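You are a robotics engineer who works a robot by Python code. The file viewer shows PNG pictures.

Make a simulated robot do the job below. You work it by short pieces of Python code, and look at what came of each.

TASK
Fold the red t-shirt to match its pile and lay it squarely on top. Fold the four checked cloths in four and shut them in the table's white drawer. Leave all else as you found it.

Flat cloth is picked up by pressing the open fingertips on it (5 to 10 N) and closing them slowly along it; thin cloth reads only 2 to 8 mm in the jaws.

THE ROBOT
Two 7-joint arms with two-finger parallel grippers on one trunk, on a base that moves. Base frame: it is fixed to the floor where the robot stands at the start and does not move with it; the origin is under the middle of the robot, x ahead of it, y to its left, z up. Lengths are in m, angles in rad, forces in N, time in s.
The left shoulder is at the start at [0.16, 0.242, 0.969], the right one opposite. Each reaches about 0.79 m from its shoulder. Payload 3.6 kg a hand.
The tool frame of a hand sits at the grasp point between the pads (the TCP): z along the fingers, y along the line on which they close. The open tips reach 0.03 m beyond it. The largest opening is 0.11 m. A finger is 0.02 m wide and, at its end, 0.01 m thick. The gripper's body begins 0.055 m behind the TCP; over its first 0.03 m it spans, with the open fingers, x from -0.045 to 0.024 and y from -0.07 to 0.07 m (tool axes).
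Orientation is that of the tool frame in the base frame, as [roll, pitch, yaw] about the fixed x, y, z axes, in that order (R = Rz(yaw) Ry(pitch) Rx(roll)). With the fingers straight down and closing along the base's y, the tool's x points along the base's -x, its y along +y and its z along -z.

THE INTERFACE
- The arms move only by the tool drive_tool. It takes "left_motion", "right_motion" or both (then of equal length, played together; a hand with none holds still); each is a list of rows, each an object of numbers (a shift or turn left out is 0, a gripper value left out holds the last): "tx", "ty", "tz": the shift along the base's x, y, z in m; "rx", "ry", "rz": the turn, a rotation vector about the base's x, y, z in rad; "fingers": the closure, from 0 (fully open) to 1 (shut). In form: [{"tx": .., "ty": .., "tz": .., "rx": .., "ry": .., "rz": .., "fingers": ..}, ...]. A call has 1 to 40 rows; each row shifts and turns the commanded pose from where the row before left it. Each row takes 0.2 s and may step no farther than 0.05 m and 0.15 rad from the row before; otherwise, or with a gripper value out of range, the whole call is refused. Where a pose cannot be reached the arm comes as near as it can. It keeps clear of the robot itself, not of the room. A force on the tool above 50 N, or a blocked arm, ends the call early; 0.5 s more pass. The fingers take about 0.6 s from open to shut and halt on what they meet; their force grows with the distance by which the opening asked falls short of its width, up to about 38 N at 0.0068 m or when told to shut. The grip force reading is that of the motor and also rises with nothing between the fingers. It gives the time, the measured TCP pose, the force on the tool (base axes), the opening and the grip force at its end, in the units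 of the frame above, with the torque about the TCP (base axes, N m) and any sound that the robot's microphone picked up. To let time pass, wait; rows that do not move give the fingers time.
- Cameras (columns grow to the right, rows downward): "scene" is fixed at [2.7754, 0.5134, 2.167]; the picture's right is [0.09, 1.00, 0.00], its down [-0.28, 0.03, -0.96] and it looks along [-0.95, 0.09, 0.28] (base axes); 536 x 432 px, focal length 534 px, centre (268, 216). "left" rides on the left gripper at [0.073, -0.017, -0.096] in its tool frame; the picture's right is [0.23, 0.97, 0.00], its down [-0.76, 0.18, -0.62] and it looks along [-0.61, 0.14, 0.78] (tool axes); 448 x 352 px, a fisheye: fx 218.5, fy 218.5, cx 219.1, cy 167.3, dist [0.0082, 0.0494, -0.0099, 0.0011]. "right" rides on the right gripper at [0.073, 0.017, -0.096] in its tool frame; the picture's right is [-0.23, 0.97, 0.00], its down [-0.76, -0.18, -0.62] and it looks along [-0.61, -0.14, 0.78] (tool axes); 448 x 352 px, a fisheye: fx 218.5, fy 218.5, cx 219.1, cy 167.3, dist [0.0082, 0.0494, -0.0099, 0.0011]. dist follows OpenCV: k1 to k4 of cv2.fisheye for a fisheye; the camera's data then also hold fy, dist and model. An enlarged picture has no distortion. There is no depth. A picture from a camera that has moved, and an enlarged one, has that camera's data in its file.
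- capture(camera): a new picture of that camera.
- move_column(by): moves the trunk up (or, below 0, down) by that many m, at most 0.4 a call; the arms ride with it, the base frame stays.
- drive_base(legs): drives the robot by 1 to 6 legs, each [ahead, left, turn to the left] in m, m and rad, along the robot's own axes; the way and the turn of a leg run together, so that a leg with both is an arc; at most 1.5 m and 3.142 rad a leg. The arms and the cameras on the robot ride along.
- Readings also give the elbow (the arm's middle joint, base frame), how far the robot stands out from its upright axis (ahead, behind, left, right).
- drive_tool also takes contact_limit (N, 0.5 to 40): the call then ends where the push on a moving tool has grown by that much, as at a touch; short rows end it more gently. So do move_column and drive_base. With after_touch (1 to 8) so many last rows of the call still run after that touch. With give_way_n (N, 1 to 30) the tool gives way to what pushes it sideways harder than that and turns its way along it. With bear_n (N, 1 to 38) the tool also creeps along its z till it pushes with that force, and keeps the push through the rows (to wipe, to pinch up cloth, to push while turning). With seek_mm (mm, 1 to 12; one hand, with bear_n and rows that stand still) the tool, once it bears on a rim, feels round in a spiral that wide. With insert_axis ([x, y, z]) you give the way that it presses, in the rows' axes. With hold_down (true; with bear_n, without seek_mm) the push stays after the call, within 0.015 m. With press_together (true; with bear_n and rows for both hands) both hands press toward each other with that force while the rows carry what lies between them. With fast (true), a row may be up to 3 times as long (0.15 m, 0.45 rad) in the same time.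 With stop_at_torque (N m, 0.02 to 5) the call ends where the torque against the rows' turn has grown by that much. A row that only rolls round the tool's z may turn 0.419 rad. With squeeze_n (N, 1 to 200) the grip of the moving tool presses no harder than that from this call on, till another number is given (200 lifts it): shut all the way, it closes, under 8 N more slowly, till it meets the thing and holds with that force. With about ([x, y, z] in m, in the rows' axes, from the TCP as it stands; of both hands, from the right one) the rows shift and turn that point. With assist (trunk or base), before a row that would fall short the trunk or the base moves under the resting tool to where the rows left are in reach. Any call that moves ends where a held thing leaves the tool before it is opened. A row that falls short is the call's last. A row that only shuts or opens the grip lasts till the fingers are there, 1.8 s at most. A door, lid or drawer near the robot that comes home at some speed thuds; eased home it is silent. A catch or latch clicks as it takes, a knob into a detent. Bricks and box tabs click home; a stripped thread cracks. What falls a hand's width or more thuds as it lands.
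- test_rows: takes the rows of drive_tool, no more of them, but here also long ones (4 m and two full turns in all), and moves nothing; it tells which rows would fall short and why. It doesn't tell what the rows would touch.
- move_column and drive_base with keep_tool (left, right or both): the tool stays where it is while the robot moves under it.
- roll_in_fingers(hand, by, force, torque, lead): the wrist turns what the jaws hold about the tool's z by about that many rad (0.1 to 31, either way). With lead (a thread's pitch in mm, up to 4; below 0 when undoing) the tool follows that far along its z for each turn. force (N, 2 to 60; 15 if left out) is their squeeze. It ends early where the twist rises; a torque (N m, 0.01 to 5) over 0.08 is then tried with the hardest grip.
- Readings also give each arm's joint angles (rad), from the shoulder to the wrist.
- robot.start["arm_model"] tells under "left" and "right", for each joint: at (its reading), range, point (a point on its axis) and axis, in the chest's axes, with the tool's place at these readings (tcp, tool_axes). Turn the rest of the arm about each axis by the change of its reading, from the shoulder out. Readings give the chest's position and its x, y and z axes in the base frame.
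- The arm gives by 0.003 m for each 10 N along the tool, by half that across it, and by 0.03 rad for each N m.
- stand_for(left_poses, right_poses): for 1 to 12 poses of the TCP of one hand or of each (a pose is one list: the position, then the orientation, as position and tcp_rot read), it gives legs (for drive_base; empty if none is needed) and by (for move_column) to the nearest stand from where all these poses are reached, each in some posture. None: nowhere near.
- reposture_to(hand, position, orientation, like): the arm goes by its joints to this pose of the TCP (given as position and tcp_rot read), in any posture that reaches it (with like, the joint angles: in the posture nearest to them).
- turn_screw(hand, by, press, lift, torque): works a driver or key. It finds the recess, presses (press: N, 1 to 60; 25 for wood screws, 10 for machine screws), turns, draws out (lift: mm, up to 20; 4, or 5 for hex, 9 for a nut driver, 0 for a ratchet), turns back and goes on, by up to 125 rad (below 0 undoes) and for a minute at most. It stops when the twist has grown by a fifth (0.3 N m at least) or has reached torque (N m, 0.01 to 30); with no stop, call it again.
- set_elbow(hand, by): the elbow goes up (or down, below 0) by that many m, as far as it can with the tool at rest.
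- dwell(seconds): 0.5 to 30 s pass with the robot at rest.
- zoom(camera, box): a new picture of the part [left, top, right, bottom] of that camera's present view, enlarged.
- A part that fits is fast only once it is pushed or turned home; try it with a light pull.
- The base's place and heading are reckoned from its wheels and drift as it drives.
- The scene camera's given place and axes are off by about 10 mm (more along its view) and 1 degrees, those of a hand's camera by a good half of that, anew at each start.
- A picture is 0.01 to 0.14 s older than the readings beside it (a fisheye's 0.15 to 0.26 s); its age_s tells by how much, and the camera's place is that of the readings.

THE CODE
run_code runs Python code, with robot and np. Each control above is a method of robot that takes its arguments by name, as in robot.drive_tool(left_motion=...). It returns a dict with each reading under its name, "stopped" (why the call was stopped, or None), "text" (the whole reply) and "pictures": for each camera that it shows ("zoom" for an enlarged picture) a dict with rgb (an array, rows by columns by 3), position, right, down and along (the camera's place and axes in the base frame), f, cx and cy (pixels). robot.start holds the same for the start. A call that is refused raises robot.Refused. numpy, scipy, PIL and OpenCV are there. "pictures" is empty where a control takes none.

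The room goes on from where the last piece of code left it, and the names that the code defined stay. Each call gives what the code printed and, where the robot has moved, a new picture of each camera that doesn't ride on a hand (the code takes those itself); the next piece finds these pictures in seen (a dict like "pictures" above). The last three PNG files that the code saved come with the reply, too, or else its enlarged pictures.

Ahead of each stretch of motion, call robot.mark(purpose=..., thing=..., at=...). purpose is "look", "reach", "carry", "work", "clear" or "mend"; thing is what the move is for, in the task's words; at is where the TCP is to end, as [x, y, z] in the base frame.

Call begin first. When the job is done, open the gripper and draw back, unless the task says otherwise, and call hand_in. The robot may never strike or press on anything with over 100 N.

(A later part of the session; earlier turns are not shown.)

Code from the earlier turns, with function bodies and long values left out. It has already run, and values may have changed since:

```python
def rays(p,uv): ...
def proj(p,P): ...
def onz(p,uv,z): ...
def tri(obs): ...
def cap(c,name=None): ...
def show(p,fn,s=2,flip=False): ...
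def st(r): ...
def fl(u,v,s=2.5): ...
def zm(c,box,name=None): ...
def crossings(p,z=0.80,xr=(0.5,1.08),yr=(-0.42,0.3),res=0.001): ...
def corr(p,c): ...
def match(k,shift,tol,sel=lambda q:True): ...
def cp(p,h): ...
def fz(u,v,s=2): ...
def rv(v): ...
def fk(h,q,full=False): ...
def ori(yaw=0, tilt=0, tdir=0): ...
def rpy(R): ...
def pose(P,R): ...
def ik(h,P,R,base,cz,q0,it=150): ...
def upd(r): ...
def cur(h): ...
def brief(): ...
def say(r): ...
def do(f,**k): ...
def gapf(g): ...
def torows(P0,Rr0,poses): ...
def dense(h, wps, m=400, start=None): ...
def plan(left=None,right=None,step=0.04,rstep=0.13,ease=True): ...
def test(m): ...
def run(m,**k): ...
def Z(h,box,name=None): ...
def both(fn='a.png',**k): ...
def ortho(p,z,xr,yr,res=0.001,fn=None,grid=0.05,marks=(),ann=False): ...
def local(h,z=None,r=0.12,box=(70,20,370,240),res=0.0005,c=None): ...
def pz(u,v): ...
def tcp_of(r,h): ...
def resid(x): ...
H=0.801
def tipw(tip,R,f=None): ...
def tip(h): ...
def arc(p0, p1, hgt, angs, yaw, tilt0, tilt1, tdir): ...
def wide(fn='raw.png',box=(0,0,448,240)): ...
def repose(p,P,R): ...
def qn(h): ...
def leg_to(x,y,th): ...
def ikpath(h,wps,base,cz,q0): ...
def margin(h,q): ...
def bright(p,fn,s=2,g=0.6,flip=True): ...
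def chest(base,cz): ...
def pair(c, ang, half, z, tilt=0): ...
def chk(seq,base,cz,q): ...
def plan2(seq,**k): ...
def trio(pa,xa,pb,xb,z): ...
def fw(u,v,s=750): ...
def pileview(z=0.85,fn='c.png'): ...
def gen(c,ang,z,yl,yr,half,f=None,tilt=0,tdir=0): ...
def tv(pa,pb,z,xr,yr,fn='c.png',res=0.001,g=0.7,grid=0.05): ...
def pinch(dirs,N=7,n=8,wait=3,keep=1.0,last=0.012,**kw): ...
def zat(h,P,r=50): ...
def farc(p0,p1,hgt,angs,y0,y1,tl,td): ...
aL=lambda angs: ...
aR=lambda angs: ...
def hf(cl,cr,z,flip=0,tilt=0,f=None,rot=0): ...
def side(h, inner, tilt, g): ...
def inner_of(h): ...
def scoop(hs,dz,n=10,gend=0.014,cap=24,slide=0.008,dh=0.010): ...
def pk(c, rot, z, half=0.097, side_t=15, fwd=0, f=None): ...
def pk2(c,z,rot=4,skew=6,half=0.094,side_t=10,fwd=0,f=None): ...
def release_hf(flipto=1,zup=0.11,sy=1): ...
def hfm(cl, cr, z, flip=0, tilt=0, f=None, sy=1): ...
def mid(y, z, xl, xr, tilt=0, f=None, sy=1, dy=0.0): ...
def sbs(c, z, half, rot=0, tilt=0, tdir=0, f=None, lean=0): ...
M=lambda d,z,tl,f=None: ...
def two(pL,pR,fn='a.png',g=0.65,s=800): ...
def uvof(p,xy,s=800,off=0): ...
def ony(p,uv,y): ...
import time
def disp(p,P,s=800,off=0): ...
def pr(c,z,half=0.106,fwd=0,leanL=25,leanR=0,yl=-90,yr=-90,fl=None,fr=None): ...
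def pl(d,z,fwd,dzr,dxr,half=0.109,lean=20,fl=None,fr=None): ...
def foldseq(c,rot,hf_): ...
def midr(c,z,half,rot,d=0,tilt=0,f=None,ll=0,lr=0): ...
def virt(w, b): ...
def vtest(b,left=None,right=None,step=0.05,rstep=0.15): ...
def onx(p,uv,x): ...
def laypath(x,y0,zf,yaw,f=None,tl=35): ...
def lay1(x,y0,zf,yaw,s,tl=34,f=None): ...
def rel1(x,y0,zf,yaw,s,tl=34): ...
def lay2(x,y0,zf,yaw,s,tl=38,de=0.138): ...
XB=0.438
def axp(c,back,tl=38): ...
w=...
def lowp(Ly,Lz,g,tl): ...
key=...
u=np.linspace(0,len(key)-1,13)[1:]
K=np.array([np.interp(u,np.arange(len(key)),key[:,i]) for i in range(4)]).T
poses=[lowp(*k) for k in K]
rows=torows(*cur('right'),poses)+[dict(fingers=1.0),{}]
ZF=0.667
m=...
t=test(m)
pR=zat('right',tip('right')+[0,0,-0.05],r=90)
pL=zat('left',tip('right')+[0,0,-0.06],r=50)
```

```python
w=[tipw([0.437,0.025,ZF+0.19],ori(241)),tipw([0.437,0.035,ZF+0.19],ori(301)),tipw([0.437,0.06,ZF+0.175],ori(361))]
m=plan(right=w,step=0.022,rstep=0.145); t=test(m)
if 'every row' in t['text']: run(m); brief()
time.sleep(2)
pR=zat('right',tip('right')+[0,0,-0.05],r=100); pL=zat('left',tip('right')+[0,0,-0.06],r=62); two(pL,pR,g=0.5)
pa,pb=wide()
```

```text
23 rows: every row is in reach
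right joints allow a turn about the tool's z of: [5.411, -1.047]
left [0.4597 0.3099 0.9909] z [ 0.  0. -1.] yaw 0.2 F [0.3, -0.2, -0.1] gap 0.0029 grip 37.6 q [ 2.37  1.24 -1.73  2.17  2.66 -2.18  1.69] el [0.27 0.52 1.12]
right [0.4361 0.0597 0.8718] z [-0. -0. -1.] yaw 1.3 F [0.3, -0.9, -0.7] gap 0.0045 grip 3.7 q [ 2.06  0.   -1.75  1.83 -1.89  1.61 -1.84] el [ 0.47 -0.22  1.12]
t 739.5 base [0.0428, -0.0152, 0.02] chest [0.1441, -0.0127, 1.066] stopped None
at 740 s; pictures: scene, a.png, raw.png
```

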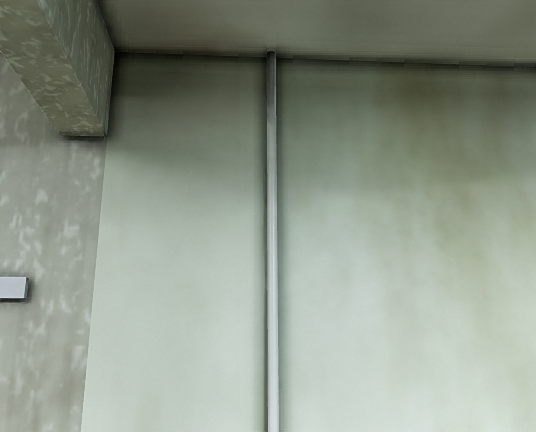

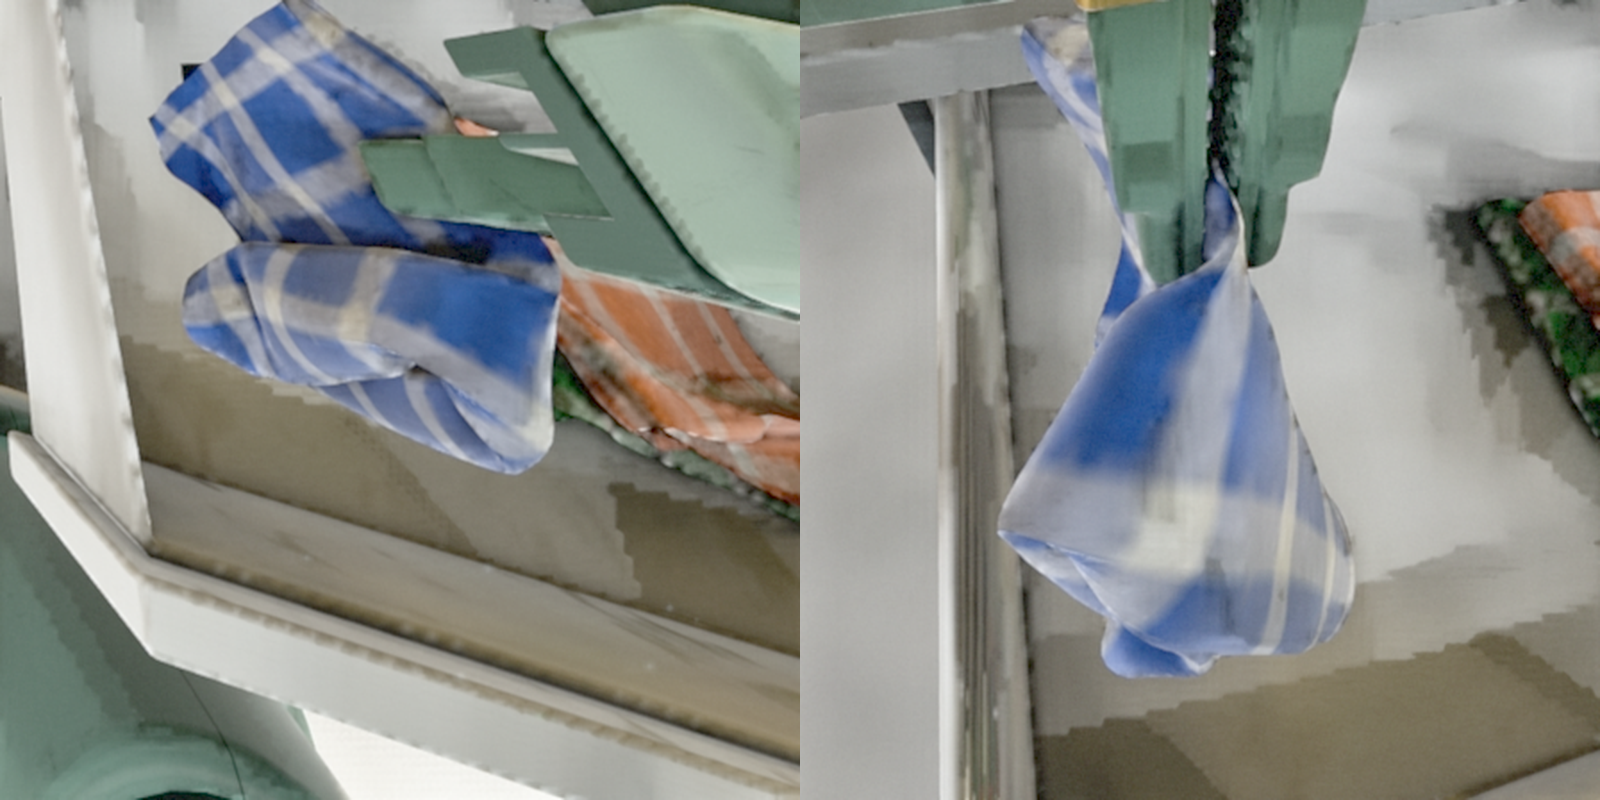

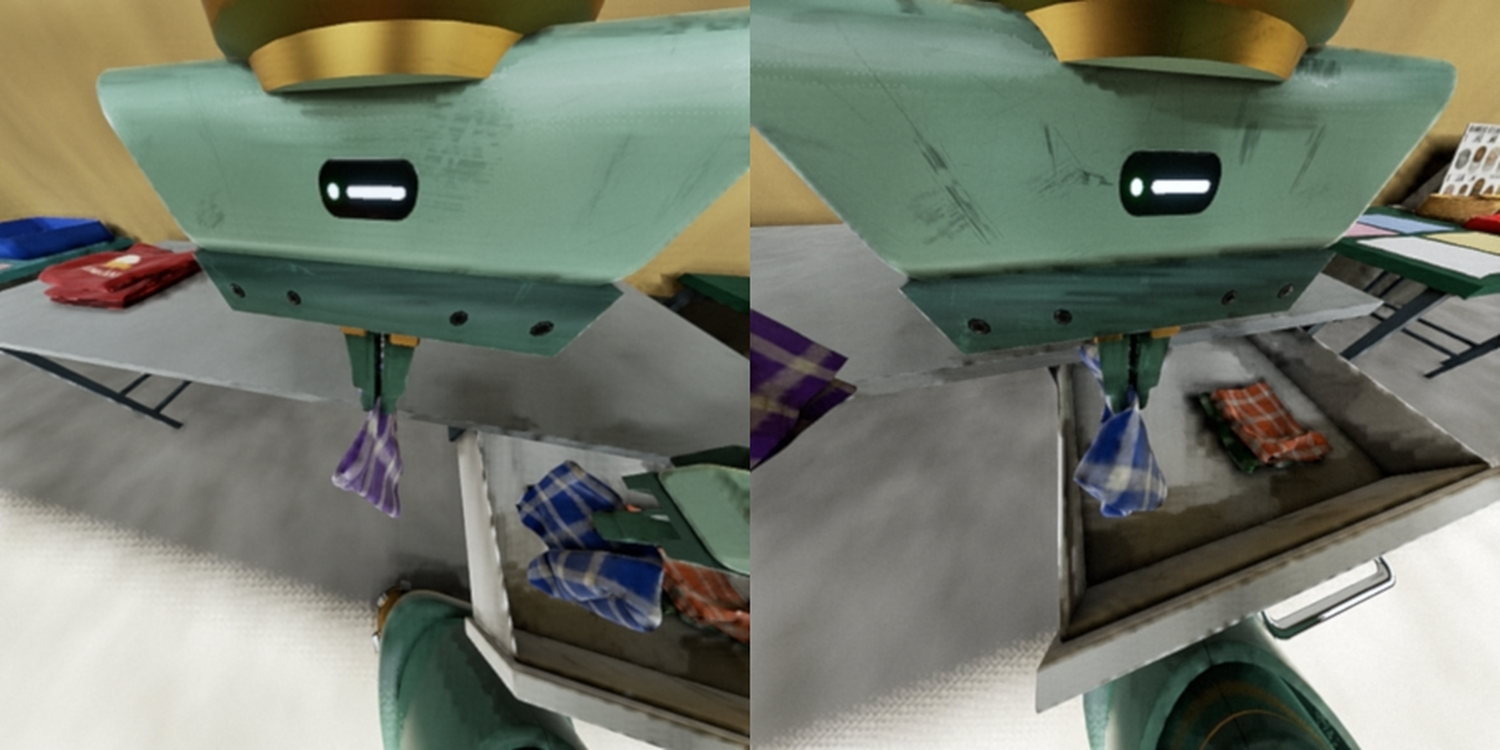

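```python
y0=0.082
w=[tipw([0.437,y0-d,ZF+z],ori(1,t_,90)) for d,z,t_ in((0.002,0.15,0),(0.032,0.12,6),(0.07,0.088,15),(0.103,0.055,25),(0.127,0.03,33),(0.138,0.018,38))]
m=plan(right=w,step=0.018,rstep=0.09); t=test(m)
if 'every row' in t['text']: run(m); brief()
time.sleep(1.5)
pR=zat('right',tip('right')+[0,0.03,-0.01],r=100); pL=zat('left',[0.44,0.0,0.69],r=50); two(pL,pR,g=0.5)
```

```text
15 rows: every row is in reach
right joints allow a turn about the tool's z of: [5.934, -2.269]
left [0.4597 0.3098 0.9909] z [ 0.  0. -1.] yaw 0.2 F [0.2, -0.3, -0.1] gap 0.0029 grip 38.2 q [ 2.37  1.24 -1.73  2.17  2.66 -2.18  1.69] el [0.27 0.52 1.12]
right [ 0.4376 -0.0748  0.7091] z [-0.    0.61 -0.79] yaw 1.3 F [-0.3, -0.9, -0.3] gap 0.0045 grip 4.4 q [ 1.52  0.8  -1.93  2.13 -2.19  0.65 -1.9 ] el [ 0.39 -0.45  0.97]
t 743.6 base [0.0428, -0.0152, 0.02] chest [0.1441, -0.0129, 1.066] stopped None
at 744 s; pictures: scene, a.png
```

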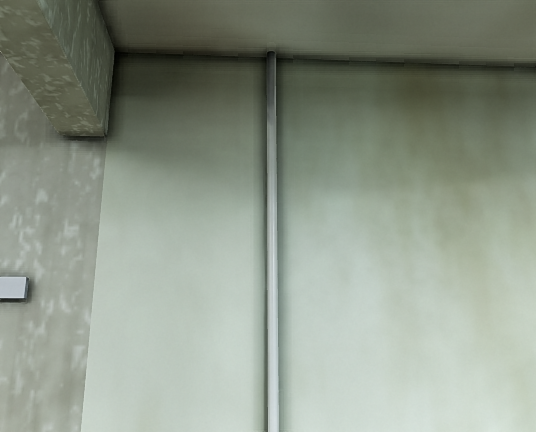

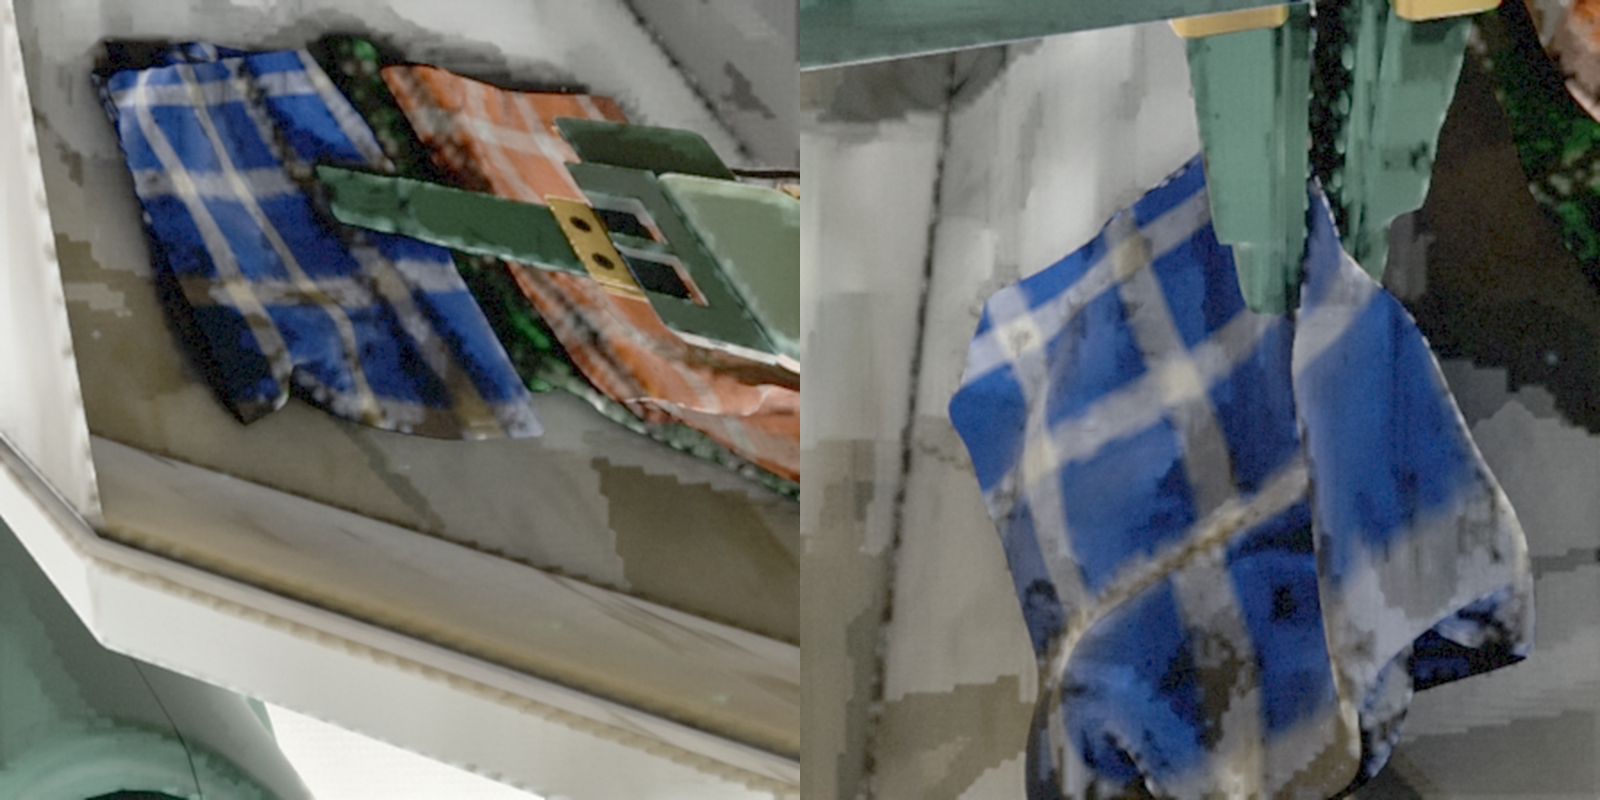

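```python
pa=zat('left',[0.44,0.0,0.68],r=55); pb=Z('right',(20,10,428,240))
tv(pa,pb,ZF+0.012,(0.33,0.56),(-0.13,0.14),'c.png',res=0.00037,g=0.5,grid=0.02)
```

```text
at 744 s; pictures: c.png
```

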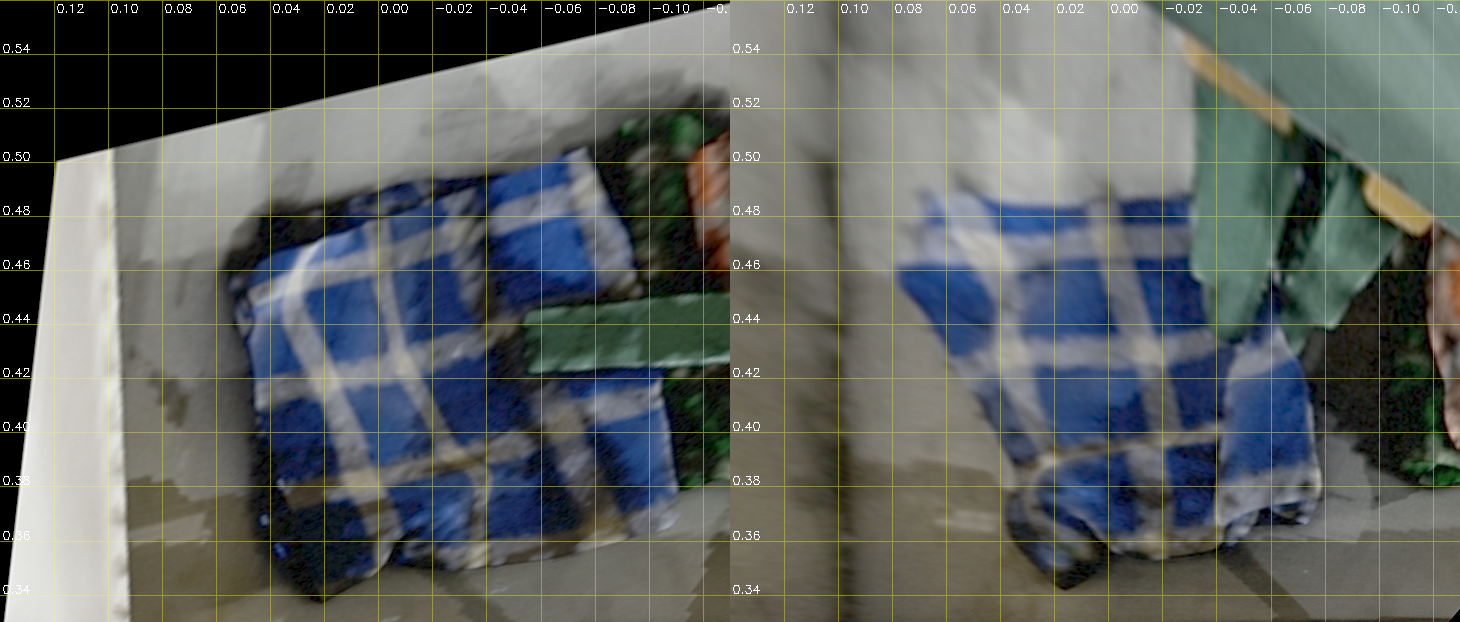

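```python
robot.mark(purpose='clear',thing='blue checked cloth',at=[0.47,-0.28,0.97])
f=gapf(0.026)
w=[tipw([0.437,y0-d,ZF+z],ori(1,t_,90),f_) for d,z,t_,f_ in((0.152,0.036,35,f),(0.17,0.065,25,f),(0.19,0.16,10,gapf(0.045)))]+[tipw([0.47,-0.26,0.94],ori(-50,0,0),gapf(0.05))]
t=test(plan(right=w))
if 'every row' in t['text']:
    do('drive_tool',right_motion=[dict(fingers=gapf(0.014),tz=0.002),dict(fingers=gapf(0.026),tz=0.004,ty=0.003)])
    run(plan(right=w,step=0.028,rstep=0.12)); brief()
time.sleep(1); pa,pb=wide()
pa=zat('left',[0.43,-0.02,ZF+0.01],r=48); pb=zat('right',[0.43,-0.02,ZF+0.01],r=55)
two(pa,pb,g=0.55)
tv(pa,pb,ZF+0.012,(0.32,0.55),(-0.13,0.12),'c.png',res=0.00035,g=0.55,grid=0.02)
```

```text
13 rows: every row is in reach
right joints allow a turn about the tool's z of: [5.934, -2.269]
right joints allow a turn about the tool's z of: [5.236, -1.222]
left [0.4598 0.31   0.9908] z [ 0.  0. -1.] yaw 0.2 F [0.2, -0.2, -0.2] gap 0.0029 grip 38.0 q [ 2.37  1.24 -1.73  2.17  2.66 -2.18  1.69] el [0.27 0.52 1.12]
right [ 0.47   -0.2603  0.9702] z [-0.  0. -1.] yaw -50.0 F [0.0, -1.0, -0.4] gap 0.0494 grip 0.1 q [ 2.42  1.07 -1.86  2.22 -1.85  1.92 -1.75] el [ 0.32 -0.51  1.15]
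t 748.2 base [0.0428, -0.0152, 0.02] chest [0.1442, -0.0127, 1.0659] stopped None
at 748 s; pictures: scene, raw.png, a.png, c.png
```

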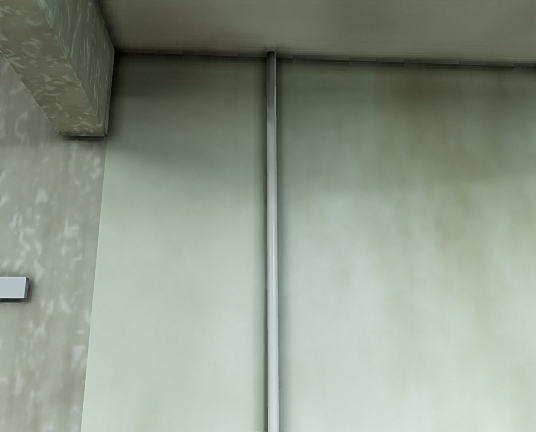

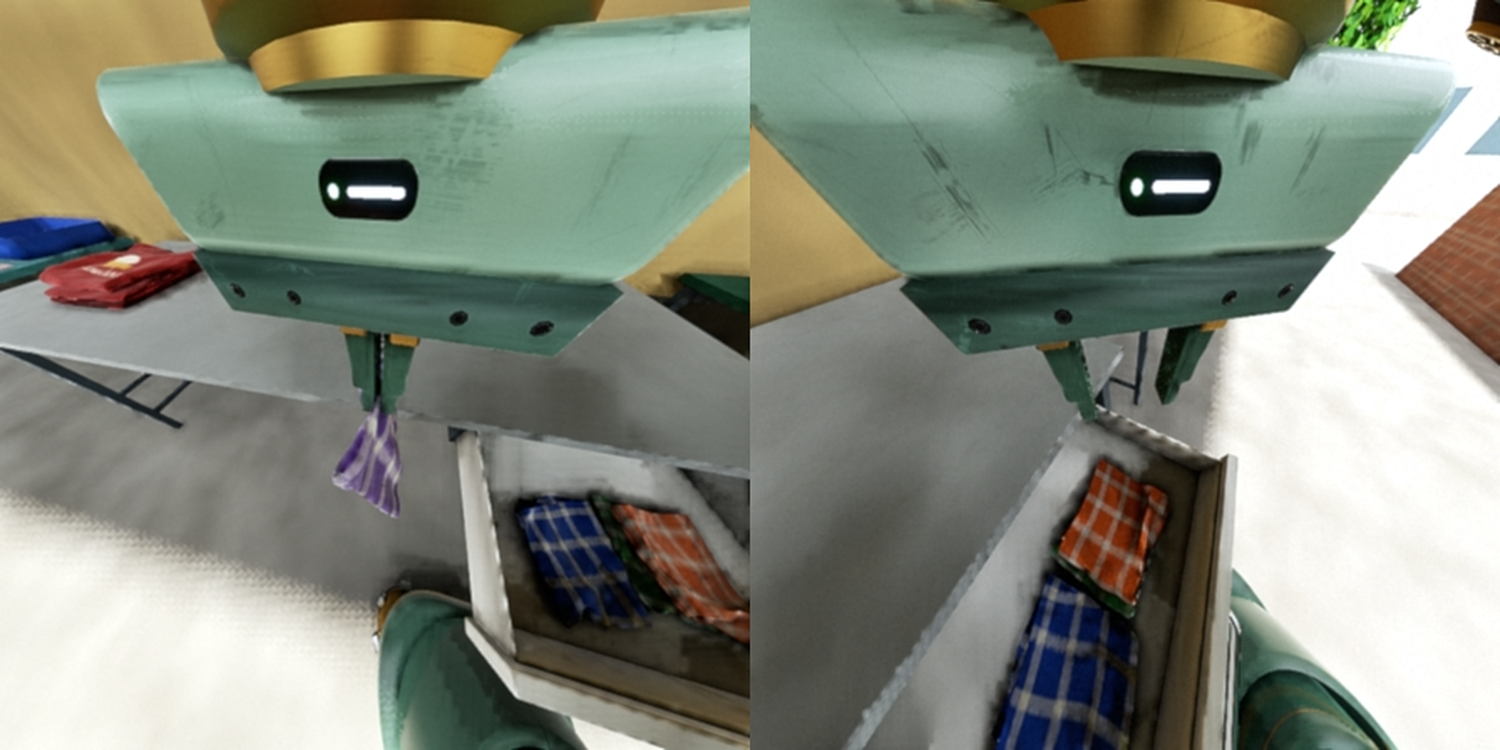

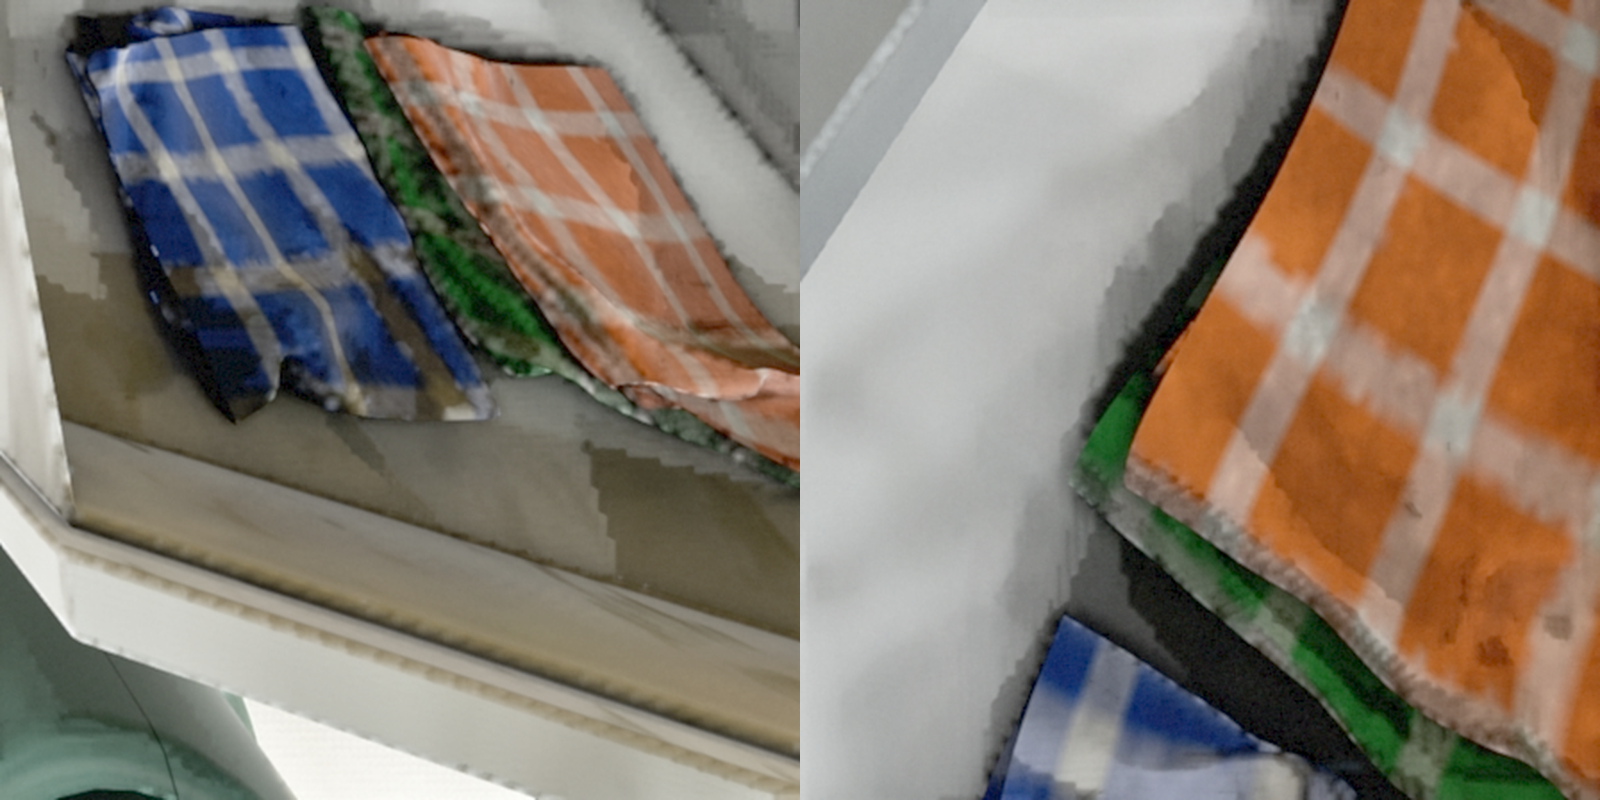

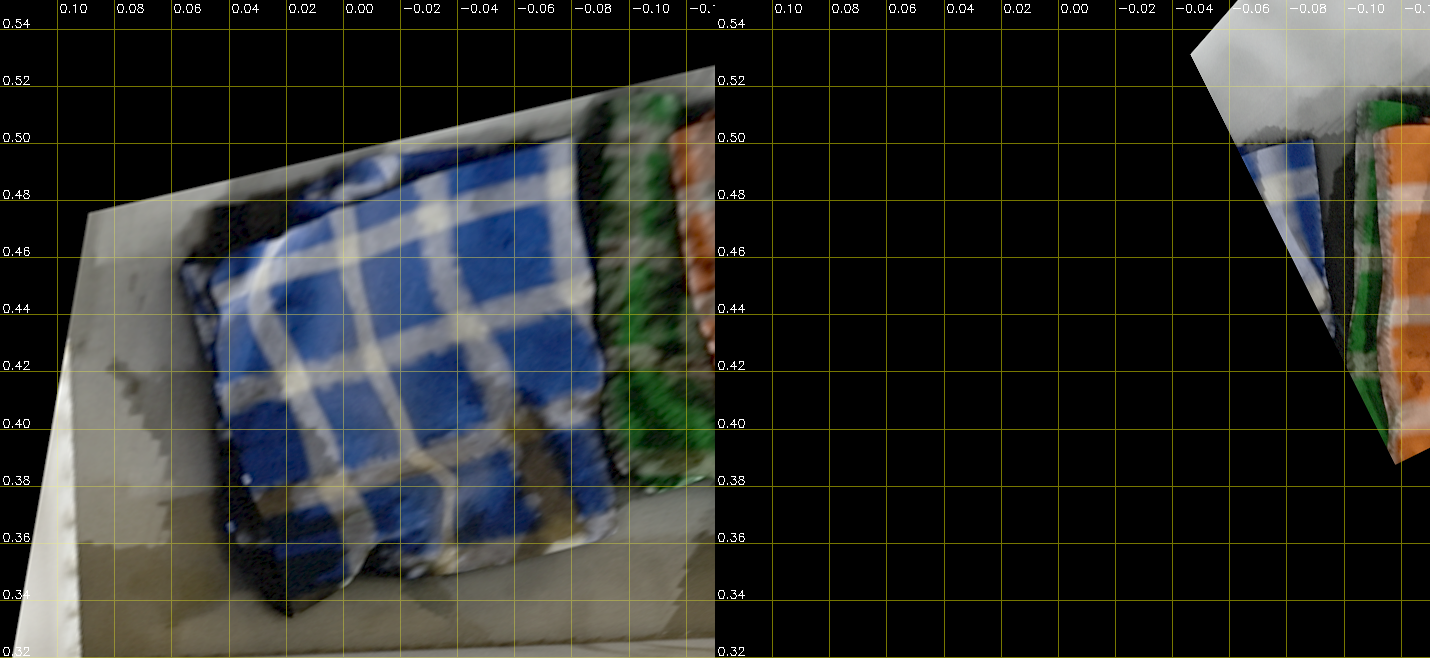

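```python
p1=zat('left',[0.475,0.01,ZF+0.01],r=22); p2=zat('left',[0.38,0.025,ZF+0.015],r=25); two(p1,p2,g=0.42)
u=proj(cp(cap('right'),'right'),[[0.48,-0.02,ZF+0.01],[0.40,-0.02,ZF+0.01]]); print(u)
p3=Z('right',(200,0,320,60)); print(p3['rgb'].shape); bright(p3,'b.png',s=2,g=0.5)
```

```text
[[299.50407549 -60.53051926]
 [253.78108526 -87.76766145]]
(448, 448, 3)
at 748 s; pictures: a.png, b.png
```

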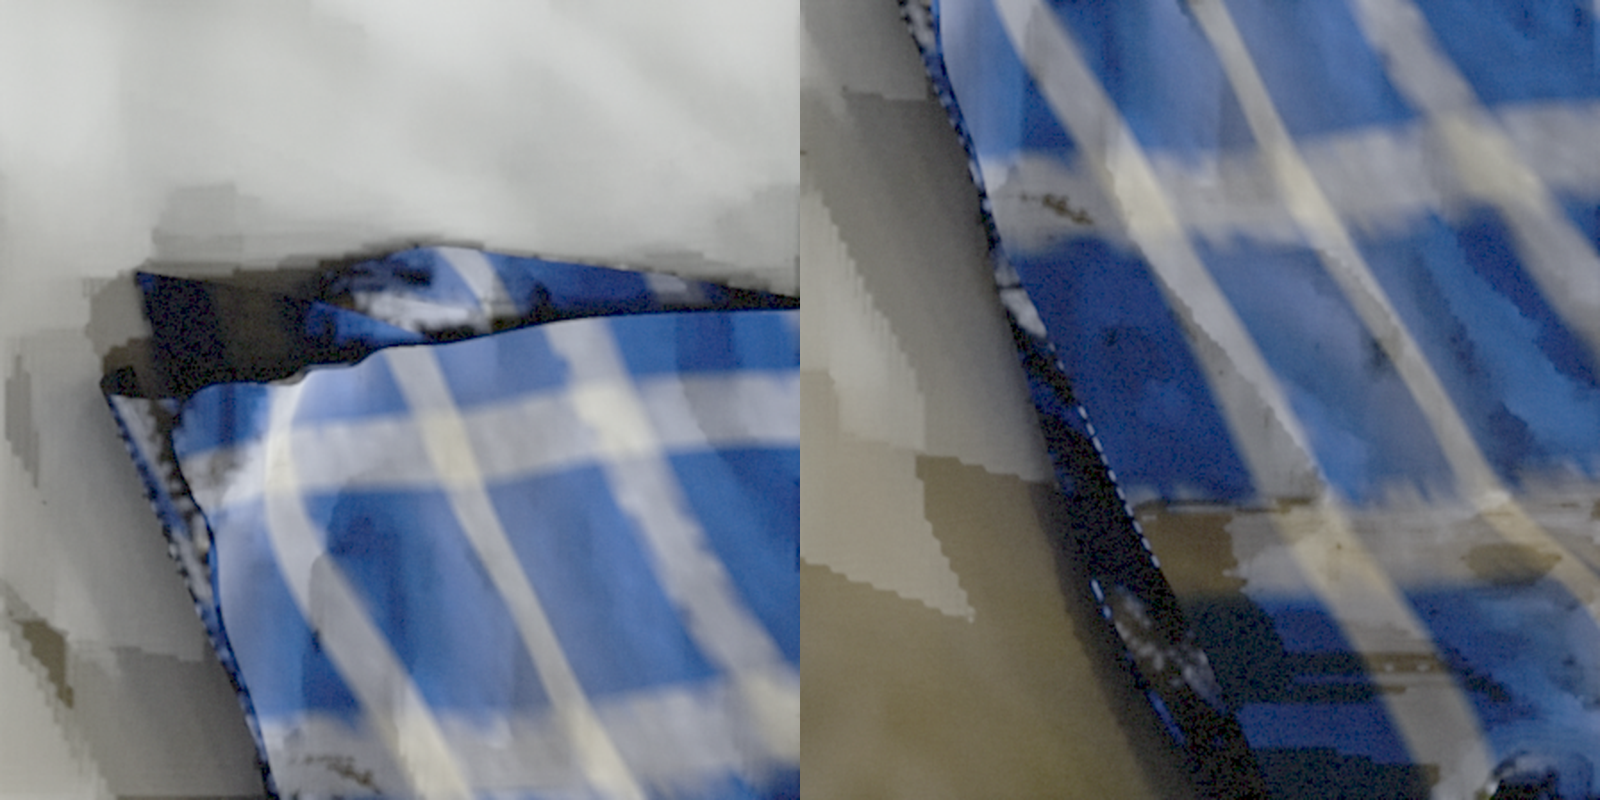

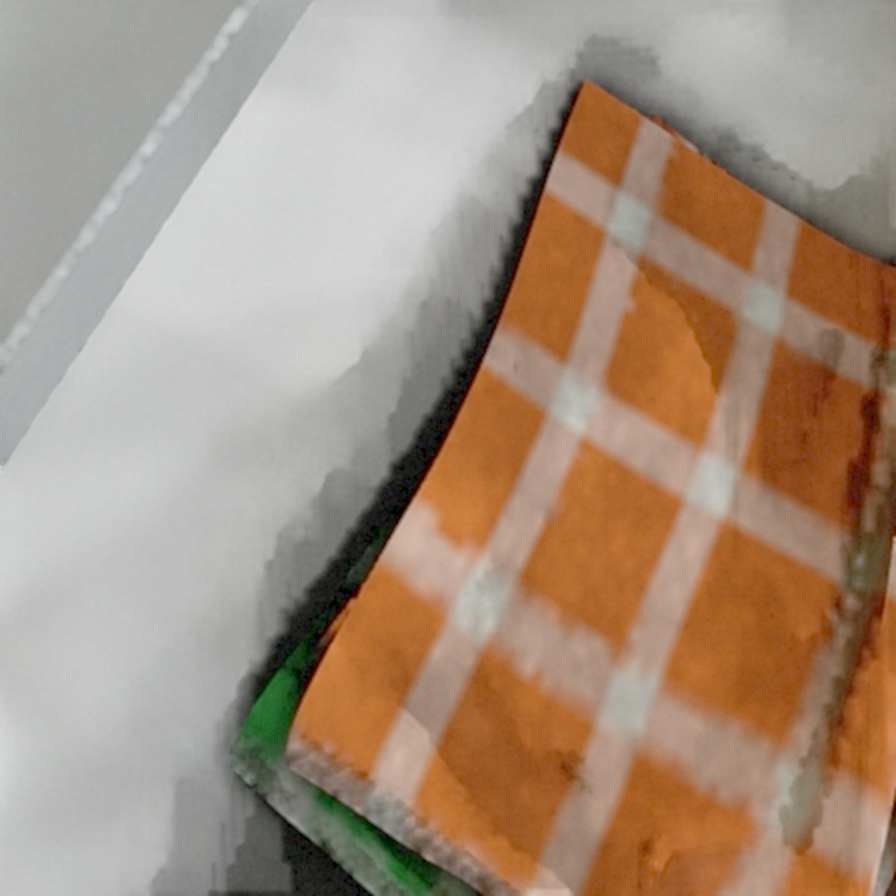

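```python
robot.mark(purpose='carry',thing='purple checked cloth, into the drawer',at=[0.432,-0.06,ZF+0.058])
XP=0.432
m=plan(left=[tipw([0.445,0.13,H+0.155],ori(2)),tipw([XP+0.002,0.088,H+0.11],ori(3)),tipw([XP,0.086,ZF+0.175],ori(3))],step=0.03); t=test(m)
if 'every row' in t['text']: run(m); brief()
time.sleep(1.5); pa,pb=wide()
pL=zat('left',tip('left')+[0,0.0,-0.06],r=90); bright(pL,'a.png',s=1.8)
```

```text
12 rows: every row is in reach
left joints allow a turn about the tool's z of: [5.934, -1.571]
left [0.4318 0.0856 0.8724] z [ 0.  0. -1.] yaw 3.0 F [0.3, -0.1, -0.1] gap 0.0029 grip 38.1 q [ 2.08  0.54 -1.79  2.26  2.15 -1.65  2.23] el [0.43 0.37 1.12]
right [ 0.4697 -0.2604  0.9704] z [-0.  0. -1.] yaw -50.0 F [0.2, -0.9, -0.5] gap 0.0494 grip 0.0 q [ 2.42  1.07 -1.86  2.23 -1.85  1.92 -1.75] el [ 0.32 -0.51  1.15]
t 751.1 base [0.0428, -0.0152, 0.02] chest [0.1443, -0.0129, 1.0655] stopped None
at 752 s; pictures: scene, raw.png, a.png
```

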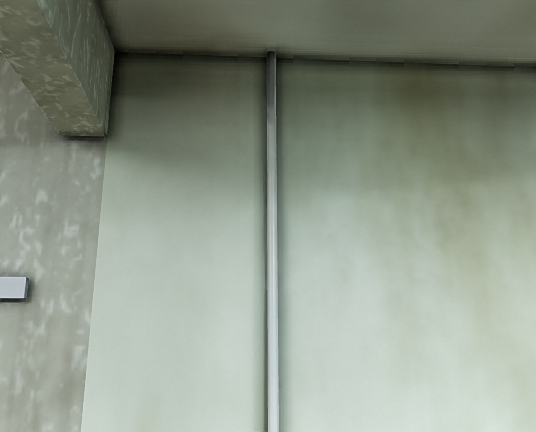

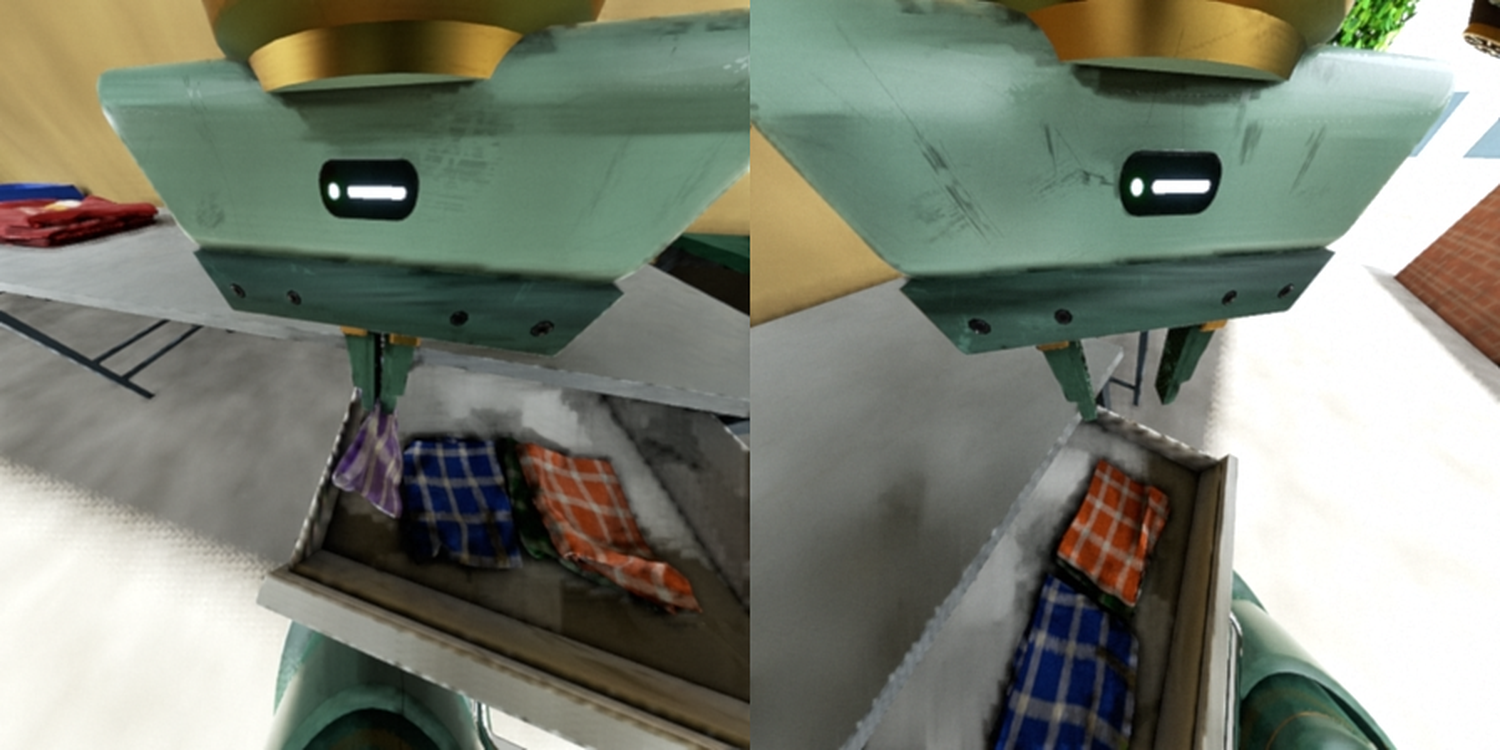

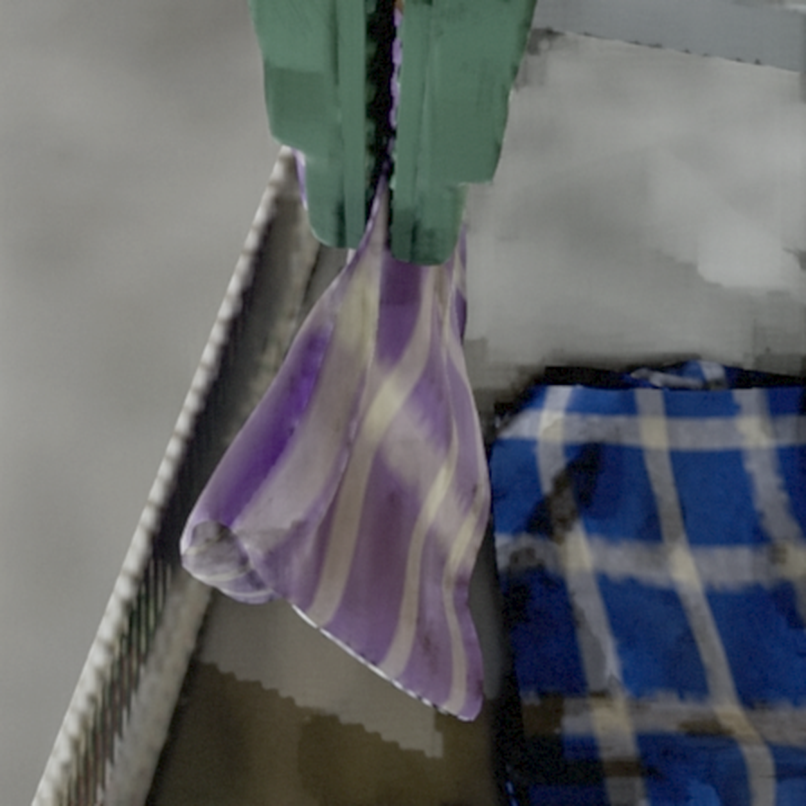

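```python
y0=0.088
w=[tipw([XP,y0-d,ZF+z],ori(3,t_,90)) for d,z,t_ in((0.0,0.142,0),(0.024,0.122,6),(0.058,0.098,15),(0.09,0.07,25),(0.114,0.047,33),(0.128,0.034,40))]
m=plan(left=w,step=0.018,rstep=0.09); t=test(m)
if 'every row' in t['text']: run(m); brief()
time.sleep(1.2); pa,pb=wide()
pL=zat('left',tip('left')+[-0.01,0.04,-0.015],r=100); bright(pL,'a.png',s=2,g=0.5)
```

```text
14 rows: every row is in reach
left joints allow a turn about the tool's z of: [5.934, -0.349]
left [ 0.4318 -0.0596  0.7242] z [-0.    0.64 -0.77] yaw 4.1 F [0.4, -0.2, -0.6] gap 0.0029 grip 37.7 q [ 1.61 -0.41 -2.01  1.19  2.44 -2.39  2.61] el [0.42 0.08 0.98]
right [ 0.4698 -0.2606  0.97  ] z [-0.  0. -1.] yaw -50.0 F [0.2, -0.6, -0.7] gap 0.0494 grip 0.0 q [ 2.42  1.06 -1.86  2.22 -1.85  1.92 -1.75] el [ 0.32 -0.51  1.15]
t 754.8 base [0.0428, -0.0152, 0.02] chest [0.1436, -0.0131, 1.0666] stopped None
at 755 s; pictures: scene, raw.png, a.png
```

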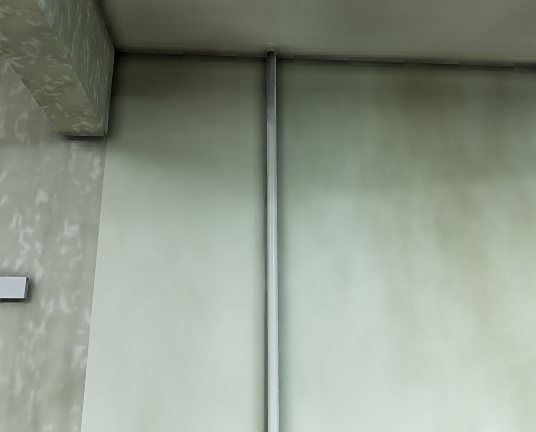

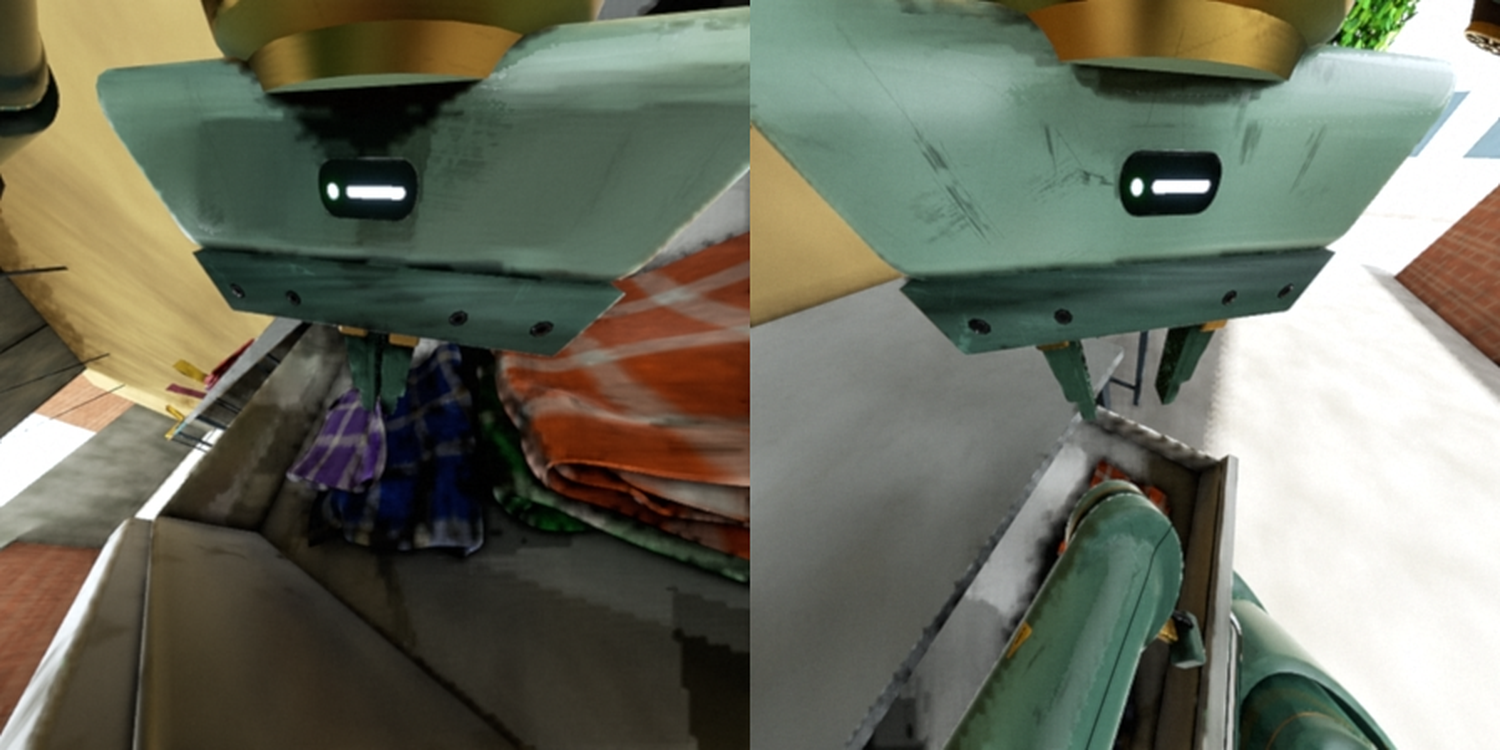

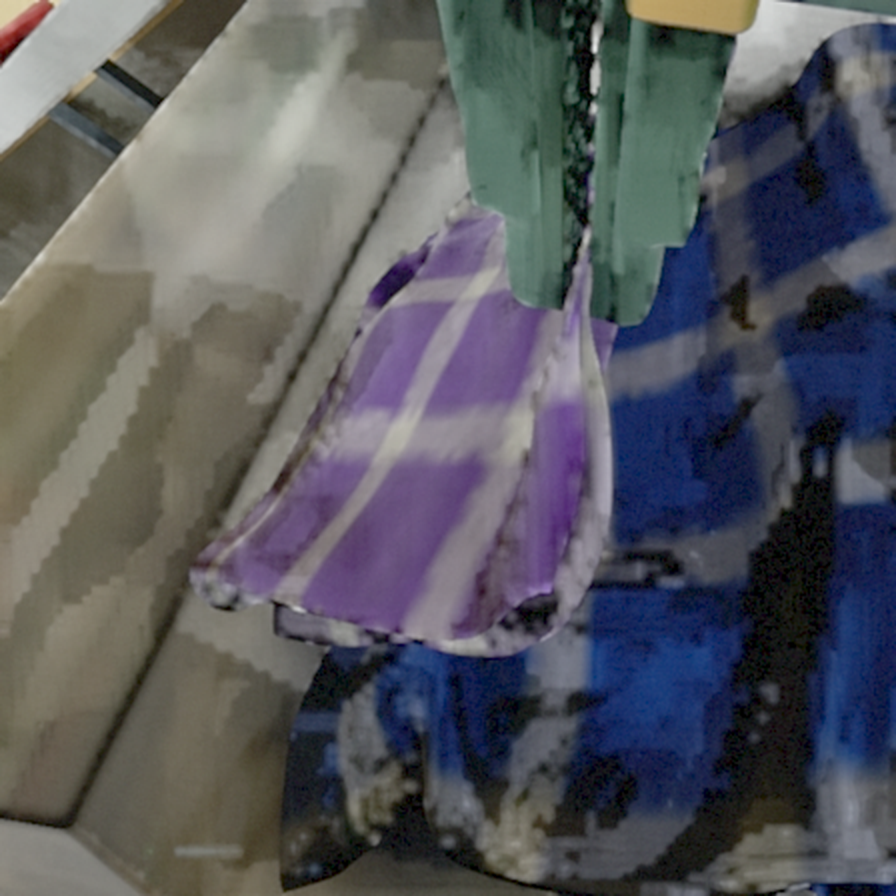

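```python
m=plan(left=[tipw([XP,y0-0.144,ZF+0.033],ori(3,40,90))],step=0.008,rstep=0.05); t=test(m)
if 'every row' in t['text']: run(m); brief()
time.sleep(1)
pL=zat('left',tip('left')+[-0.01,0.04,-0.015],r=100); bright(pL,'a.png',s=2,g=0.5)
tv(pL,None,ZF+0.02,(0.33,0.56),(-0.13,0.14),'c.png',res=0.00037,g=0.5,grid=0.02)
```

```text
3 rows: every row is in reach
left joints allow a turn about the tool's z of: [5.934, -0.175]
left [ 0.4315 -0.0751  0.7221] z [ 0.    0.64 -0.77] yaw 3.9 F [0.7, -0.1, -1.0] gap 0.0029 grip 38.2 q [ 1.41 -0.41 -1.8   1.1   2.51 -2.84  2.91] el [0.41 0.08 0.94]
right [ 0.4699 -0.2606  0.9699] z [-0.  0. -1.] yaw -50.0 F [0.2, -0.5, -0.3] gap 0.0494 grip 0.1 q [ 2.42  1.06 -1.86  2.22 -1.85  1.92 -1.75] el [ 0.32 -0.51  1.15]
t 755.7 base [0.0428, -0.0152, 0.02] chest [0.1437, -0.0132, 1.0667] stopped None
at 756 s; pictures: scene, a.png, c.png
```

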